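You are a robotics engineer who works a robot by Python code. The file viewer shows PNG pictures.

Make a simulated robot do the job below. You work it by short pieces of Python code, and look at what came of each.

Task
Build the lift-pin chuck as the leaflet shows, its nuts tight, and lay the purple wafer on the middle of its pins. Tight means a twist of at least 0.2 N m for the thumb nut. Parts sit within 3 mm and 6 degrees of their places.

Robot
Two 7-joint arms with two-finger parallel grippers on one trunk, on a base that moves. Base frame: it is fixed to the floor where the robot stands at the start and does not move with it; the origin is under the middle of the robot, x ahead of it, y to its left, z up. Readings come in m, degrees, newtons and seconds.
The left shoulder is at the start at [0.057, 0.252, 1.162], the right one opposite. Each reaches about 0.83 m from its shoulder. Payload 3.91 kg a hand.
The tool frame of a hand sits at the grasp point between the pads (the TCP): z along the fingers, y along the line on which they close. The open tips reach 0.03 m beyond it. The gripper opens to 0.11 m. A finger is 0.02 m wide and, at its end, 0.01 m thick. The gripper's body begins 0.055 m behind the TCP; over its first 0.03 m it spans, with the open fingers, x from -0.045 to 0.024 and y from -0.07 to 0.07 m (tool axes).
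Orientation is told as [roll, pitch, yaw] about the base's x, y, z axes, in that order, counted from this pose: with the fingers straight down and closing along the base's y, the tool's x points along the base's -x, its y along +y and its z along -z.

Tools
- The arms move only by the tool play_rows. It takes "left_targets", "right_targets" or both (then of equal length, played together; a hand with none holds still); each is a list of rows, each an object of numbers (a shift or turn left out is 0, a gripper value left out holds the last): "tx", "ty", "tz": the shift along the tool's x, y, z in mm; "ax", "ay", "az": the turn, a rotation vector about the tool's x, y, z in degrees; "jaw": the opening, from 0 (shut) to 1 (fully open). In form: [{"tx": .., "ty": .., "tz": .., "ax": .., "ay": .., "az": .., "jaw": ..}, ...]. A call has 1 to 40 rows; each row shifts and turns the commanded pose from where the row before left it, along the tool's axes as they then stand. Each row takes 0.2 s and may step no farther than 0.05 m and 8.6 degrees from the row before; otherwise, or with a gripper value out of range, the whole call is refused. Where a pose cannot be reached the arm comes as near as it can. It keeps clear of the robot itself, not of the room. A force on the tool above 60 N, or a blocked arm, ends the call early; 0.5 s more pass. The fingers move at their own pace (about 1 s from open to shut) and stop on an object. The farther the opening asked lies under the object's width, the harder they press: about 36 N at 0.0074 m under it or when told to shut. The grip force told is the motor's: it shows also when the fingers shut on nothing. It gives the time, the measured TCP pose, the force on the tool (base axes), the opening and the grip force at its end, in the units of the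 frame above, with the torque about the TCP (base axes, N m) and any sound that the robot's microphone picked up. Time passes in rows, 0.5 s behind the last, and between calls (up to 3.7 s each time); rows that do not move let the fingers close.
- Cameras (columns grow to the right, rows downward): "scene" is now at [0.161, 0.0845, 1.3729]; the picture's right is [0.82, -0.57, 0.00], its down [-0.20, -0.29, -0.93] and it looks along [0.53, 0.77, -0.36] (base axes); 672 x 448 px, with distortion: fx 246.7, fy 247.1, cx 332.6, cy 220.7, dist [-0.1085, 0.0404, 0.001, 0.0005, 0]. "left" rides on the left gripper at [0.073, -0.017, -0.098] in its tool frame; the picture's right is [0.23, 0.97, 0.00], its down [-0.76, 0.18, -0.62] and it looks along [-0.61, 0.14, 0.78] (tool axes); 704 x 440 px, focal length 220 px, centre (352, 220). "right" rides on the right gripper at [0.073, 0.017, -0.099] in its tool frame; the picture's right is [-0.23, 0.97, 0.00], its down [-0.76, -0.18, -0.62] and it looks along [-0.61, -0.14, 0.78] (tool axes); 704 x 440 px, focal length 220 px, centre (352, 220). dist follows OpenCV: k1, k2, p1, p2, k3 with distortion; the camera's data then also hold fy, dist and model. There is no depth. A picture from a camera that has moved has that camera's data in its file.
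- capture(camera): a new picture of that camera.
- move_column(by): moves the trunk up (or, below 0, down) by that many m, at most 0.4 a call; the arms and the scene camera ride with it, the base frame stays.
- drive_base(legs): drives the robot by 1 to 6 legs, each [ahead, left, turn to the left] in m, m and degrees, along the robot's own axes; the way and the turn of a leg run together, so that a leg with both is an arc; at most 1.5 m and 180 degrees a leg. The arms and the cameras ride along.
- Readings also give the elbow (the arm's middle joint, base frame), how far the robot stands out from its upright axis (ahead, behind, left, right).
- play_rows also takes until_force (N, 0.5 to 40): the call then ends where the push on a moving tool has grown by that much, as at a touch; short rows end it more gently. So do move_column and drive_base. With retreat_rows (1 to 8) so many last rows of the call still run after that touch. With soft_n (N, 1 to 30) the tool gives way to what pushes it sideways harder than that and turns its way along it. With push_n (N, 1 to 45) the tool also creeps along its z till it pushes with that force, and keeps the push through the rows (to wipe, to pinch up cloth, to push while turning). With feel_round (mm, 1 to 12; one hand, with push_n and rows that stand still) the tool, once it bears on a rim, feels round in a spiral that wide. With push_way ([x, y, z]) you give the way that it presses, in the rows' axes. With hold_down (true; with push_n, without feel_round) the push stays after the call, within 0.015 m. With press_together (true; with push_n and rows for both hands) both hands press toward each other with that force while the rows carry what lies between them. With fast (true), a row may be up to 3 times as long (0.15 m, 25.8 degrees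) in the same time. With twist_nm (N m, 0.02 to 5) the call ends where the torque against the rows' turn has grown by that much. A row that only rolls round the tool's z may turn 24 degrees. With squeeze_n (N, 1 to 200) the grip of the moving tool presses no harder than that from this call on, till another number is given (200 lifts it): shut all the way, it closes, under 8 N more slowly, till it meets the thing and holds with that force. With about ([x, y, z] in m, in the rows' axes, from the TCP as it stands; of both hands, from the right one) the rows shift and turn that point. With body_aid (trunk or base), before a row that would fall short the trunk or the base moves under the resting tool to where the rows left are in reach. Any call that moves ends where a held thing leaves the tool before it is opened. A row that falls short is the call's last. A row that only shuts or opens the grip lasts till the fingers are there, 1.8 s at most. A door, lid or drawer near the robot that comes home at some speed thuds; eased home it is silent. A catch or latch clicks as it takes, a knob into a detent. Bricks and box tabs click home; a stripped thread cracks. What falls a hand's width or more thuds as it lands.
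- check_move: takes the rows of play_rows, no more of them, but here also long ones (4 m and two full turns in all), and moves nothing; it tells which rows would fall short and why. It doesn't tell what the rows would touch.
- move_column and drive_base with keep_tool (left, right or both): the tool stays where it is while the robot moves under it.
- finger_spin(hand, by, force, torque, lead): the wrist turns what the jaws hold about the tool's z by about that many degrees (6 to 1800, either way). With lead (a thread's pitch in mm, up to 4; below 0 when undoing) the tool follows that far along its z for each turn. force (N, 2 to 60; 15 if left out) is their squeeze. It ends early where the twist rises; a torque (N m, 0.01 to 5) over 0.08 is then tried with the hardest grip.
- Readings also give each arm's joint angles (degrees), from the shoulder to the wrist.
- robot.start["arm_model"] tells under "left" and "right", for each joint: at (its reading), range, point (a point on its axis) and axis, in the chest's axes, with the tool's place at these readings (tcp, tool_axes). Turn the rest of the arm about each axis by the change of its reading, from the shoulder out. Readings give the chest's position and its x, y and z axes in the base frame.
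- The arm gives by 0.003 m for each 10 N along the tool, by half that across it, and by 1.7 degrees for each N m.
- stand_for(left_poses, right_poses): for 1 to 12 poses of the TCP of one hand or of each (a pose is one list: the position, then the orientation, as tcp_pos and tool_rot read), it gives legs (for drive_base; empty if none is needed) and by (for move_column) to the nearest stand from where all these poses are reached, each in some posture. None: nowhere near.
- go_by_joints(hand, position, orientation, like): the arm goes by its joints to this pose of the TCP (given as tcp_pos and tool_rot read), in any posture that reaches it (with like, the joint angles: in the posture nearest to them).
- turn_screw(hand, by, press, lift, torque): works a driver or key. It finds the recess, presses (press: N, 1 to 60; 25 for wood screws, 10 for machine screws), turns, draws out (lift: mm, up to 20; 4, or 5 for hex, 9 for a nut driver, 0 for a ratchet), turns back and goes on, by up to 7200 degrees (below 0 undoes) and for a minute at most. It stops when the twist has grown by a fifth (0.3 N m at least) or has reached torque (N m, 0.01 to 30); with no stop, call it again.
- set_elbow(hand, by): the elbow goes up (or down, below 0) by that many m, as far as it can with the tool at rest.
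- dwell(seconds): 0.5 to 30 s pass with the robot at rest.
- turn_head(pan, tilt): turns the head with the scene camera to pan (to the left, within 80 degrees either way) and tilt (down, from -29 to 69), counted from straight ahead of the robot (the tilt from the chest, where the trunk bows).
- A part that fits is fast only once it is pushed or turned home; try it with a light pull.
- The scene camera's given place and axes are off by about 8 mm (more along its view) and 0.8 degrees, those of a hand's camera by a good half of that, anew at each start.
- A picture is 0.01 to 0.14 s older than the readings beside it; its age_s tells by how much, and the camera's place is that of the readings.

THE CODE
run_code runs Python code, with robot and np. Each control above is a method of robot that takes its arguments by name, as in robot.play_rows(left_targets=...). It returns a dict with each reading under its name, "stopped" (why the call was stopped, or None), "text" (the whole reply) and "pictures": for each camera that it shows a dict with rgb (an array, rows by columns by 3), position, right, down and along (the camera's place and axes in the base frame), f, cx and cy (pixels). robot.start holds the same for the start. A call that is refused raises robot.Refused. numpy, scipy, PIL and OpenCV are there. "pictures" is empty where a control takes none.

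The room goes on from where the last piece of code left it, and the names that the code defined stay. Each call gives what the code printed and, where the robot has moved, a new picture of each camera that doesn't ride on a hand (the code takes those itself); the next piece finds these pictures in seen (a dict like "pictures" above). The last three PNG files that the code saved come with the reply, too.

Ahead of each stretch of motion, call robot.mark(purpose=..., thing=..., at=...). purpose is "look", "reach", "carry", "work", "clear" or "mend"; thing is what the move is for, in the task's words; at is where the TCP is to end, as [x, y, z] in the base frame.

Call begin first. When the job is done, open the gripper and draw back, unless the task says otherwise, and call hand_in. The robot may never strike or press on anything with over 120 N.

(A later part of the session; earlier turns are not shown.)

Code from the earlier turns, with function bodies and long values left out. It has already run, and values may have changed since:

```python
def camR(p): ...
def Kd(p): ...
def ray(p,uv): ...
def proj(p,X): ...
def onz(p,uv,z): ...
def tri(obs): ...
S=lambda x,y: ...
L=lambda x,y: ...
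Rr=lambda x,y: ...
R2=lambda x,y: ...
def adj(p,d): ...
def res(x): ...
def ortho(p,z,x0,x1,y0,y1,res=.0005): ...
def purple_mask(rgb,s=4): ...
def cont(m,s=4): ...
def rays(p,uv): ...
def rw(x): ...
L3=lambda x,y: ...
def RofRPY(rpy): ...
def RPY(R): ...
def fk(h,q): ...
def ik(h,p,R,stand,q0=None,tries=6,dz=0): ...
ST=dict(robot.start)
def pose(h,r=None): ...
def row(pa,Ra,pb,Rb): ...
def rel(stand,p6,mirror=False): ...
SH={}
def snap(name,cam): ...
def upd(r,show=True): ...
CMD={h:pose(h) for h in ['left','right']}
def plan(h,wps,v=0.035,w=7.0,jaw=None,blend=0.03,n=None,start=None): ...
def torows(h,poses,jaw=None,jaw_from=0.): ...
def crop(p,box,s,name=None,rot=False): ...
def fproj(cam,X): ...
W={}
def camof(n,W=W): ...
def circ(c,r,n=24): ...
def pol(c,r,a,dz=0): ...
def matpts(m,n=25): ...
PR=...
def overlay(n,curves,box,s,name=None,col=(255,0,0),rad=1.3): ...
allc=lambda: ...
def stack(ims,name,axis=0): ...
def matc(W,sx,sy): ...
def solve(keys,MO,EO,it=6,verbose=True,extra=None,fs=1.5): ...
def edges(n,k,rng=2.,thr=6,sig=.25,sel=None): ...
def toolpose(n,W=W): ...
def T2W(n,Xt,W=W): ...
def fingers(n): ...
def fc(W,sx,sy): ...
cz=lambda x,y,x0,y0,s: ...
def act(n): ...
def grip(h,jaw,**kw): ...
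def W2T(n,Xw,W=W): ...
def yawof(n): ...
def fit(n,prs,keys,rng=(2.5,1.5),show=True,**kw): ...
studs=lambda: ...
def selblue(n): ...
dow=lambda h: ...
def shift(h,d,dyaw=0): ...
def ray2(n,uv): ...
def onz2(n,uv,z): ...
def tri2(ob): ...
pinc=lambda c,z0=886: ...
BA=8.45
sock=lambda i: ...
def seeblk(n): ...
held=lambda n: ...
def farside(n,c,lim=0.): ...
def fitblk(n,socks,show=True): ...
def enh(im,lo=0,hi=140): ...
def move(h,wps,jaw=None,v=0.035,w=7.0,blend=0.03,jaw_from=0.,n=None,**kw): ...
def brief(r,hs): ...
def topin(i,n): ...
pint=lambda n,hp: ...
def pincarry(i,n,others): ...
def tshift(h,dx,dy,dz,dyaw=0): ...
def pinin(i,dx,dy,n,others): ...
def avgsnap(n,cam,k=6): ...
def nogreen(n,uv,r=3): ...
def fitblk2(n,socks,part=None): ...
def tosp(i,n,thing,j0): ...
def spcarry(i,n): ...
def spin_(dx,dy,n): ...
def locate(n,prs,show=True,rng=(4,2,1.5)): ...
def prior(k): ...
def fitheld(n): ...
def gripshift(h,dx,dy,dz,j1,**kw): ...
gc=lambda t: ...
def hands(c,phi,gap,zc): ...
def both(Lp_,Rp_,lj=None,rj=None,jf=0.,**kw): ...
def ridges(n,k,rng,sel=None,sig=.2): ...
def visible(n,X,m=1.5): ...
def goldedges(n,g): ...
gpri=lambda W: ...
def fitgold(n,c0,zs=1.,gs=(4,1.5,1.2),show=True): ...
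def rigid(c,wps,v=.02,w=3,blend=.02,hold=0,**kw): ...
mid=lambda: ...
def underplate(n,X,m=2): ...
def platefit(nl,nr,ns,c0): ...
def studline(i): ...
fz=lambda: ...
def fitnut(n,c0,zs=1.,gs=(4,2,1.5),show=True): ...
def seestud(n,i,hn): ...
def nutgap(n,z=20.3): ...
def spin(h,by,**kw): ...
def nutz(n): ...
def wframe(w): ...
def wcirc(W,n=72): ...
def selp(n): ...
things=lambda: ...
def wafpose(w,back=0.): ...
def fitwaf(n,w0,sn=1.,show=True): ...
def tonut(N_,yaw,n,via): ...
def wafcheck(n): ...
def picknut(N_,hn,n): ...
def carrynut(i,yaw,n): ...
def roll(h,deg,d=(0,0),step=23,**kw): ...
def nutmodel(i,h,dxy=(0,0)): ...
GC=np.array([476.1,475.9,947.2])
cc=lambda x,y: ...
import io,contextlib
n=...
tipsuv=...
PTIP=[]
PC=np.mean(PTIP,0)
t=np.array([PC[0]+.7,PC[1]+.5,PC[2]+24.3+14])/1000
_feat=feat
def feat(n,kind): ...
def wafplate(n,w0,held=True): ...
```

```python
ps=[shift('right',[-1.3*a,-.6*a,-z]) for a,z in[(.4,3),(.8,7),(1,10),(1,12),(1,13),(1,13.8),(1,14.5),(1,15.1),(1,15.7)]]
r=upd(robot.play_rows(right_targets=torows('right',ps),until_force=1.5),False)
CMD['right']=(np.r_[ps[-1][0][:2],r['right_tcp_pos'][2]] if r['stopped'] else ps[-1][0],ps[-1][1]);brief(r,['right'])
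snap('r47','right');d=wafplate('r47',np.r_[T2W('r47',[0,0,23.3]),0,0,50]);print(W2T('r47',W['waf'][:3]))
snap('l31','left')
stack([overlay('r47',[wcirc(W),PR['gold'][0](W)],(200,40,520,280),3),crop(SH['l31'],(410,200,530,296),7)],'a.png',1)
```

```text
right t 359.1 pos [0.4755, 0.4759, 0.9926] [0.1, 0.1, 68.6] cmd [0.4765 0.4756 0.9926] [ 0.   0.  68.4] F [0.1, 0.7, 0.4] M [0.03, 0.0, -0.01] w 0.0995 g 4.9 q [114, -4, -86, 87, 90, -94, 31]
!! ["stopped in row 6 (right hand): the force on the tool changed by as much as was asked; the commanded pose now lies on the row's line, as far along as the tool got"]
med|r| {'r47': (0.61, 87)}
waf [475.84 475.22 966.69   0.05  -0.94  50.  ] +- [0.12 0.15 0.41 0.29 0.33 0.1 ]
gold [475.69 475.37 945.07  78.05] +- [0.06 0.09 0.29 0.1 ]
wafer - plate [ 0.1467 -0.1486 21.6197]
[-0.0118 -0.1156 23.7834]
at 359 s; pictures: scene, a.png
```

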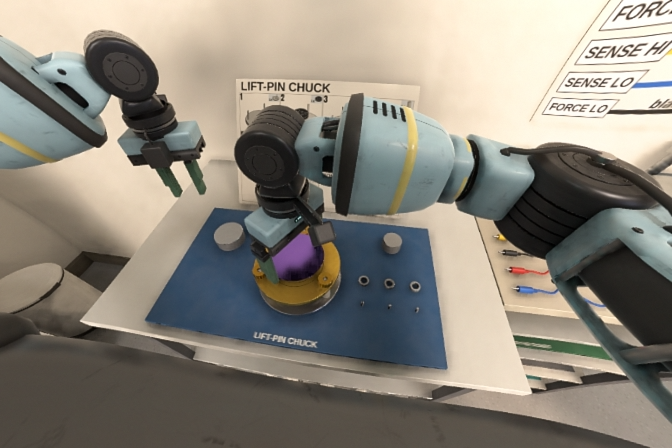

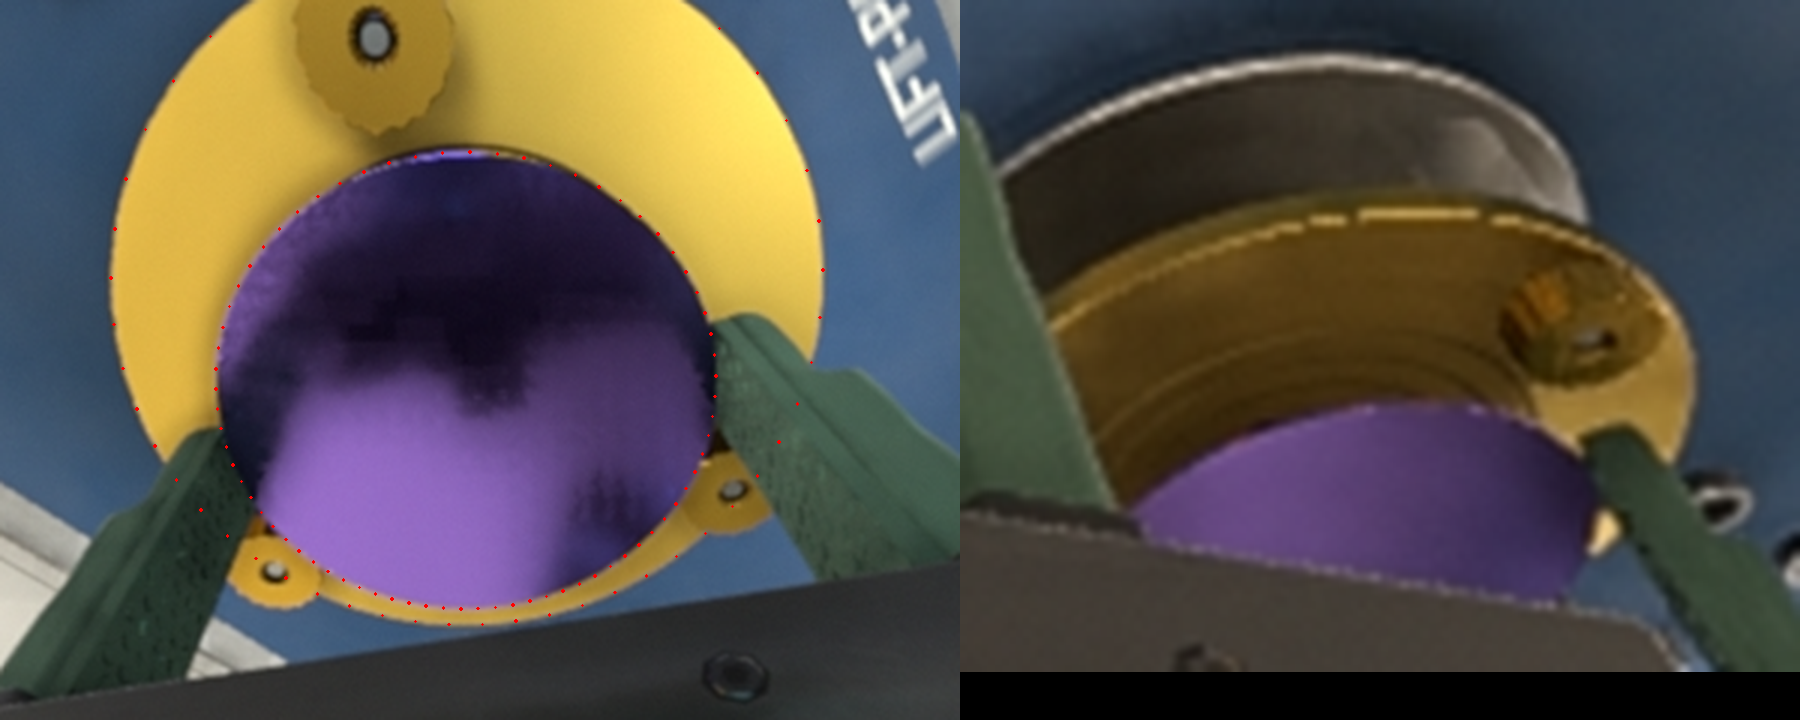

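```python
robot.mark(purpose='clear',thing='purple wafer',at=[.47,.24,1.07])
grip('right',1.0)
snap('r48','right');d=wafplate('r48',np.r_[T2W('r48',[0,0,24]),0,0,50],False)
assert ST['right_gripper_width']>.108
move('right',[shift('right',[0,0,70]),([.47,.24,1.07],None)],v=.03,blend=.03)
snap('s9','scene');snap('l32','left');snap('r49','right')
locate('s9',['mat'],show=False);d=wafplate('s9',np.r_[GC+[0,0,20],0,0,50],False)
stack([crop(SH['s9'],(240,210,360,330),7),crop(SH['r48'],(200,0,520,280),3)],'a.png',1)
print(ST['left_gripper_width'],ST['right_gripper_width'])
```

```text
right t 359.6 pos [0.4754, 0.4759, 0.9925] [0.1, 0.1, 68.6] cmd [0.4765 0.4756 0.9926] [ 0.   0.  68.4] F [0.0, 0.4, 0.0] M [0.0, -0.01, 0.01] w 0.1101 g 0.0 q [114, -4, -86, 87, 90, -94, 31]
med|r| {'r48': (0.67, 92)}
waf [475.69 475.32 966.72  -0.6   -0.98  50.  ] +- [0.11 0.15 0.39 0.27 0.28 0.1 ]
gold [475.64 475.36 945.08  78.05] +- [0.06 0.09 0.29 0.1 ]
wafer - plate [ 0.0453 -0.0358 21.6459]
right t 362.4 pos [0.4711, 0.24, 1.0703] [0.2, 0.0, 68.6] cmd [0.47 0.24 1.07] [ 0.   0.  68.4] F [0.1, -0.8, -0.2] M [0.01, -0.01, -0.01] w 0.1101 g 0.1 q [120, 36, -78, 124, 103, -100, 29]
med|r| {'s9': (0.33, 130)}
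waf [474.8  474.84 969.5   -0.14  -0.04  50.  ] +- [1.23 0.75 2.09 0.44 0.44 0.1 ]
gold [476.28 475.87 944.95  78.07] +- [0.76 0.48 1.44 0.1 ]
wafer - plate [-1.4832 -1.0287 24.5443]
0.037 0.1101
at 362 s; pictures: scene, a.png
```

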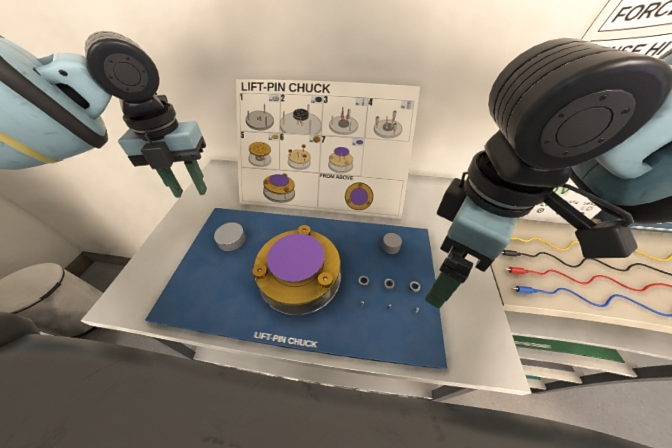

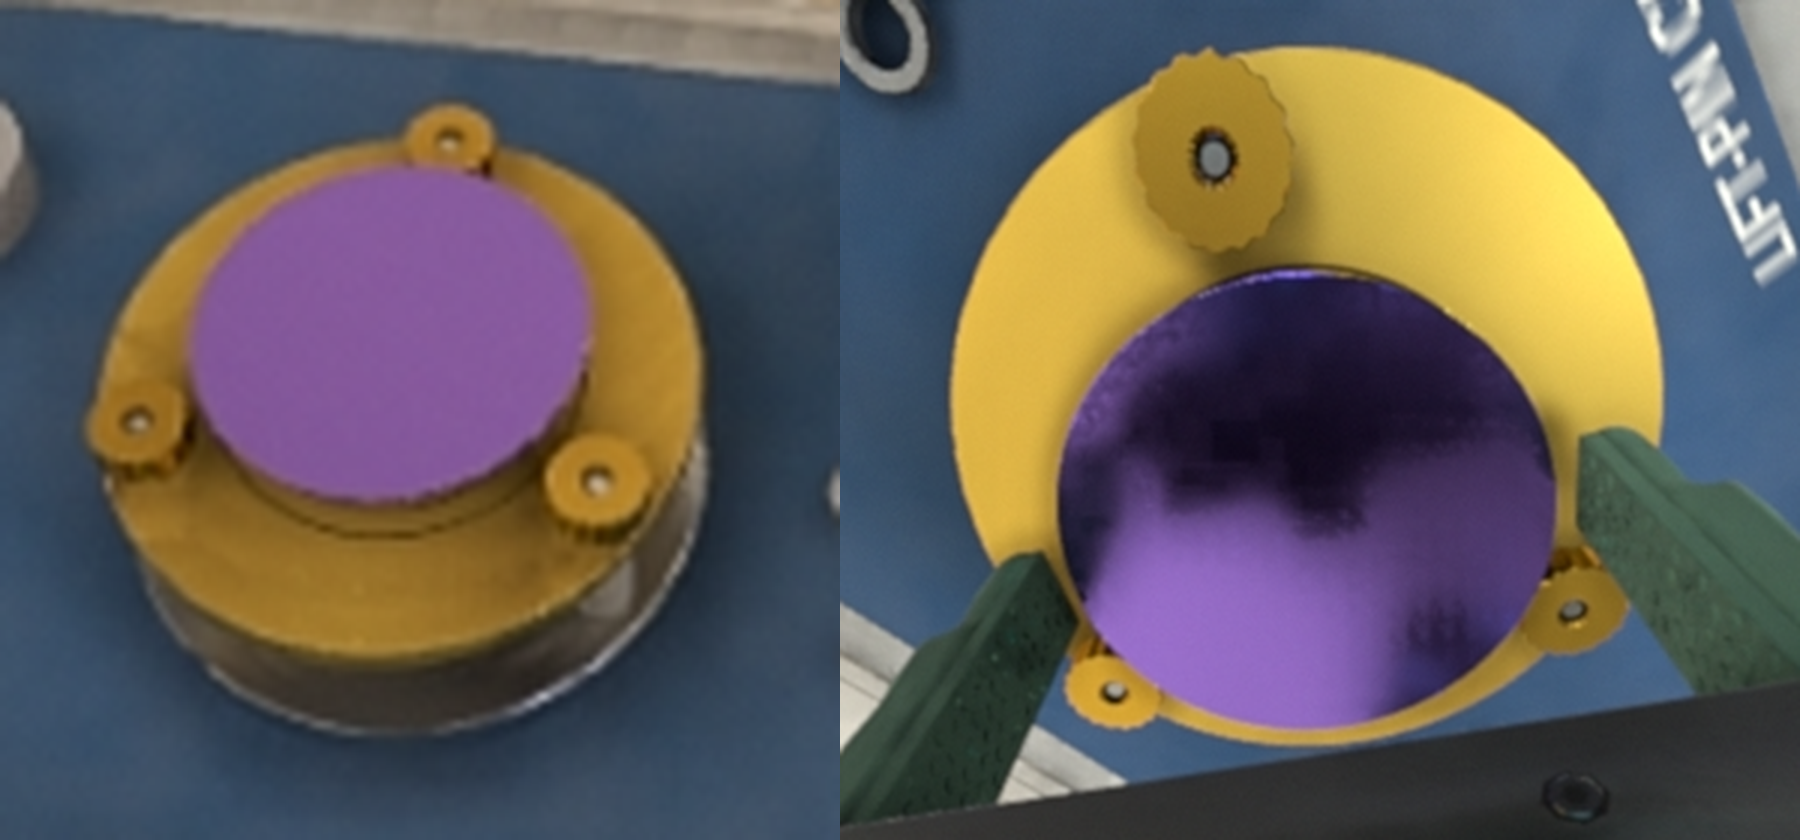

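```python
W['waf']=np.r_[GC[:2],966.7,0,0,50.]
for g in(2,1.5):
    E=edges('s9','waf2',g);solve(['waf'],[],E,it=4,verbose=g<2,extra=lambda W:np.array([(W['waf'][2]-966.7)/.05]))
print(W['waf'][:2]-W['gold'][:2])
stack([crop(SH['l32'],(380,0,704,300),4,rot=True)],'a.png')
```

```text
med|r| {'s9': (0.3, 72)}
waf [476.49 475.87 966.7   -0.17  -0.06  50.4 ] +- [0.1  0.09 0.05 0.49 0.48 0.29]
[ 0.2096 -0.0051]
at 362 s; pictures: a.png
```

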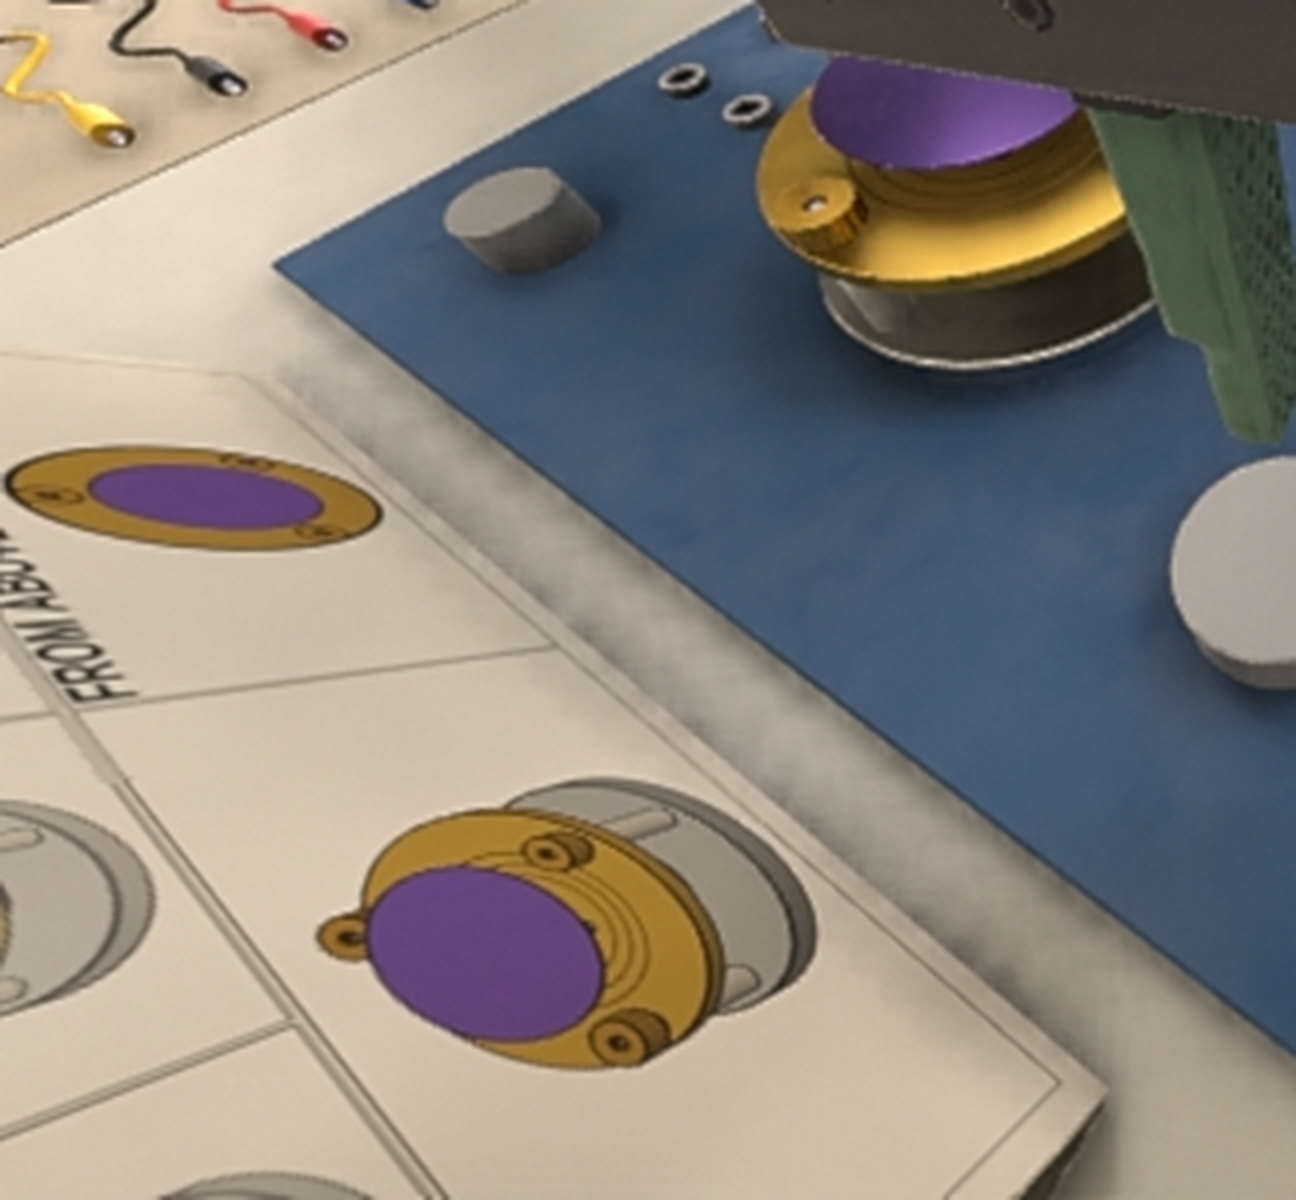

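Request:
hand_in()

```text
Handed in.
```

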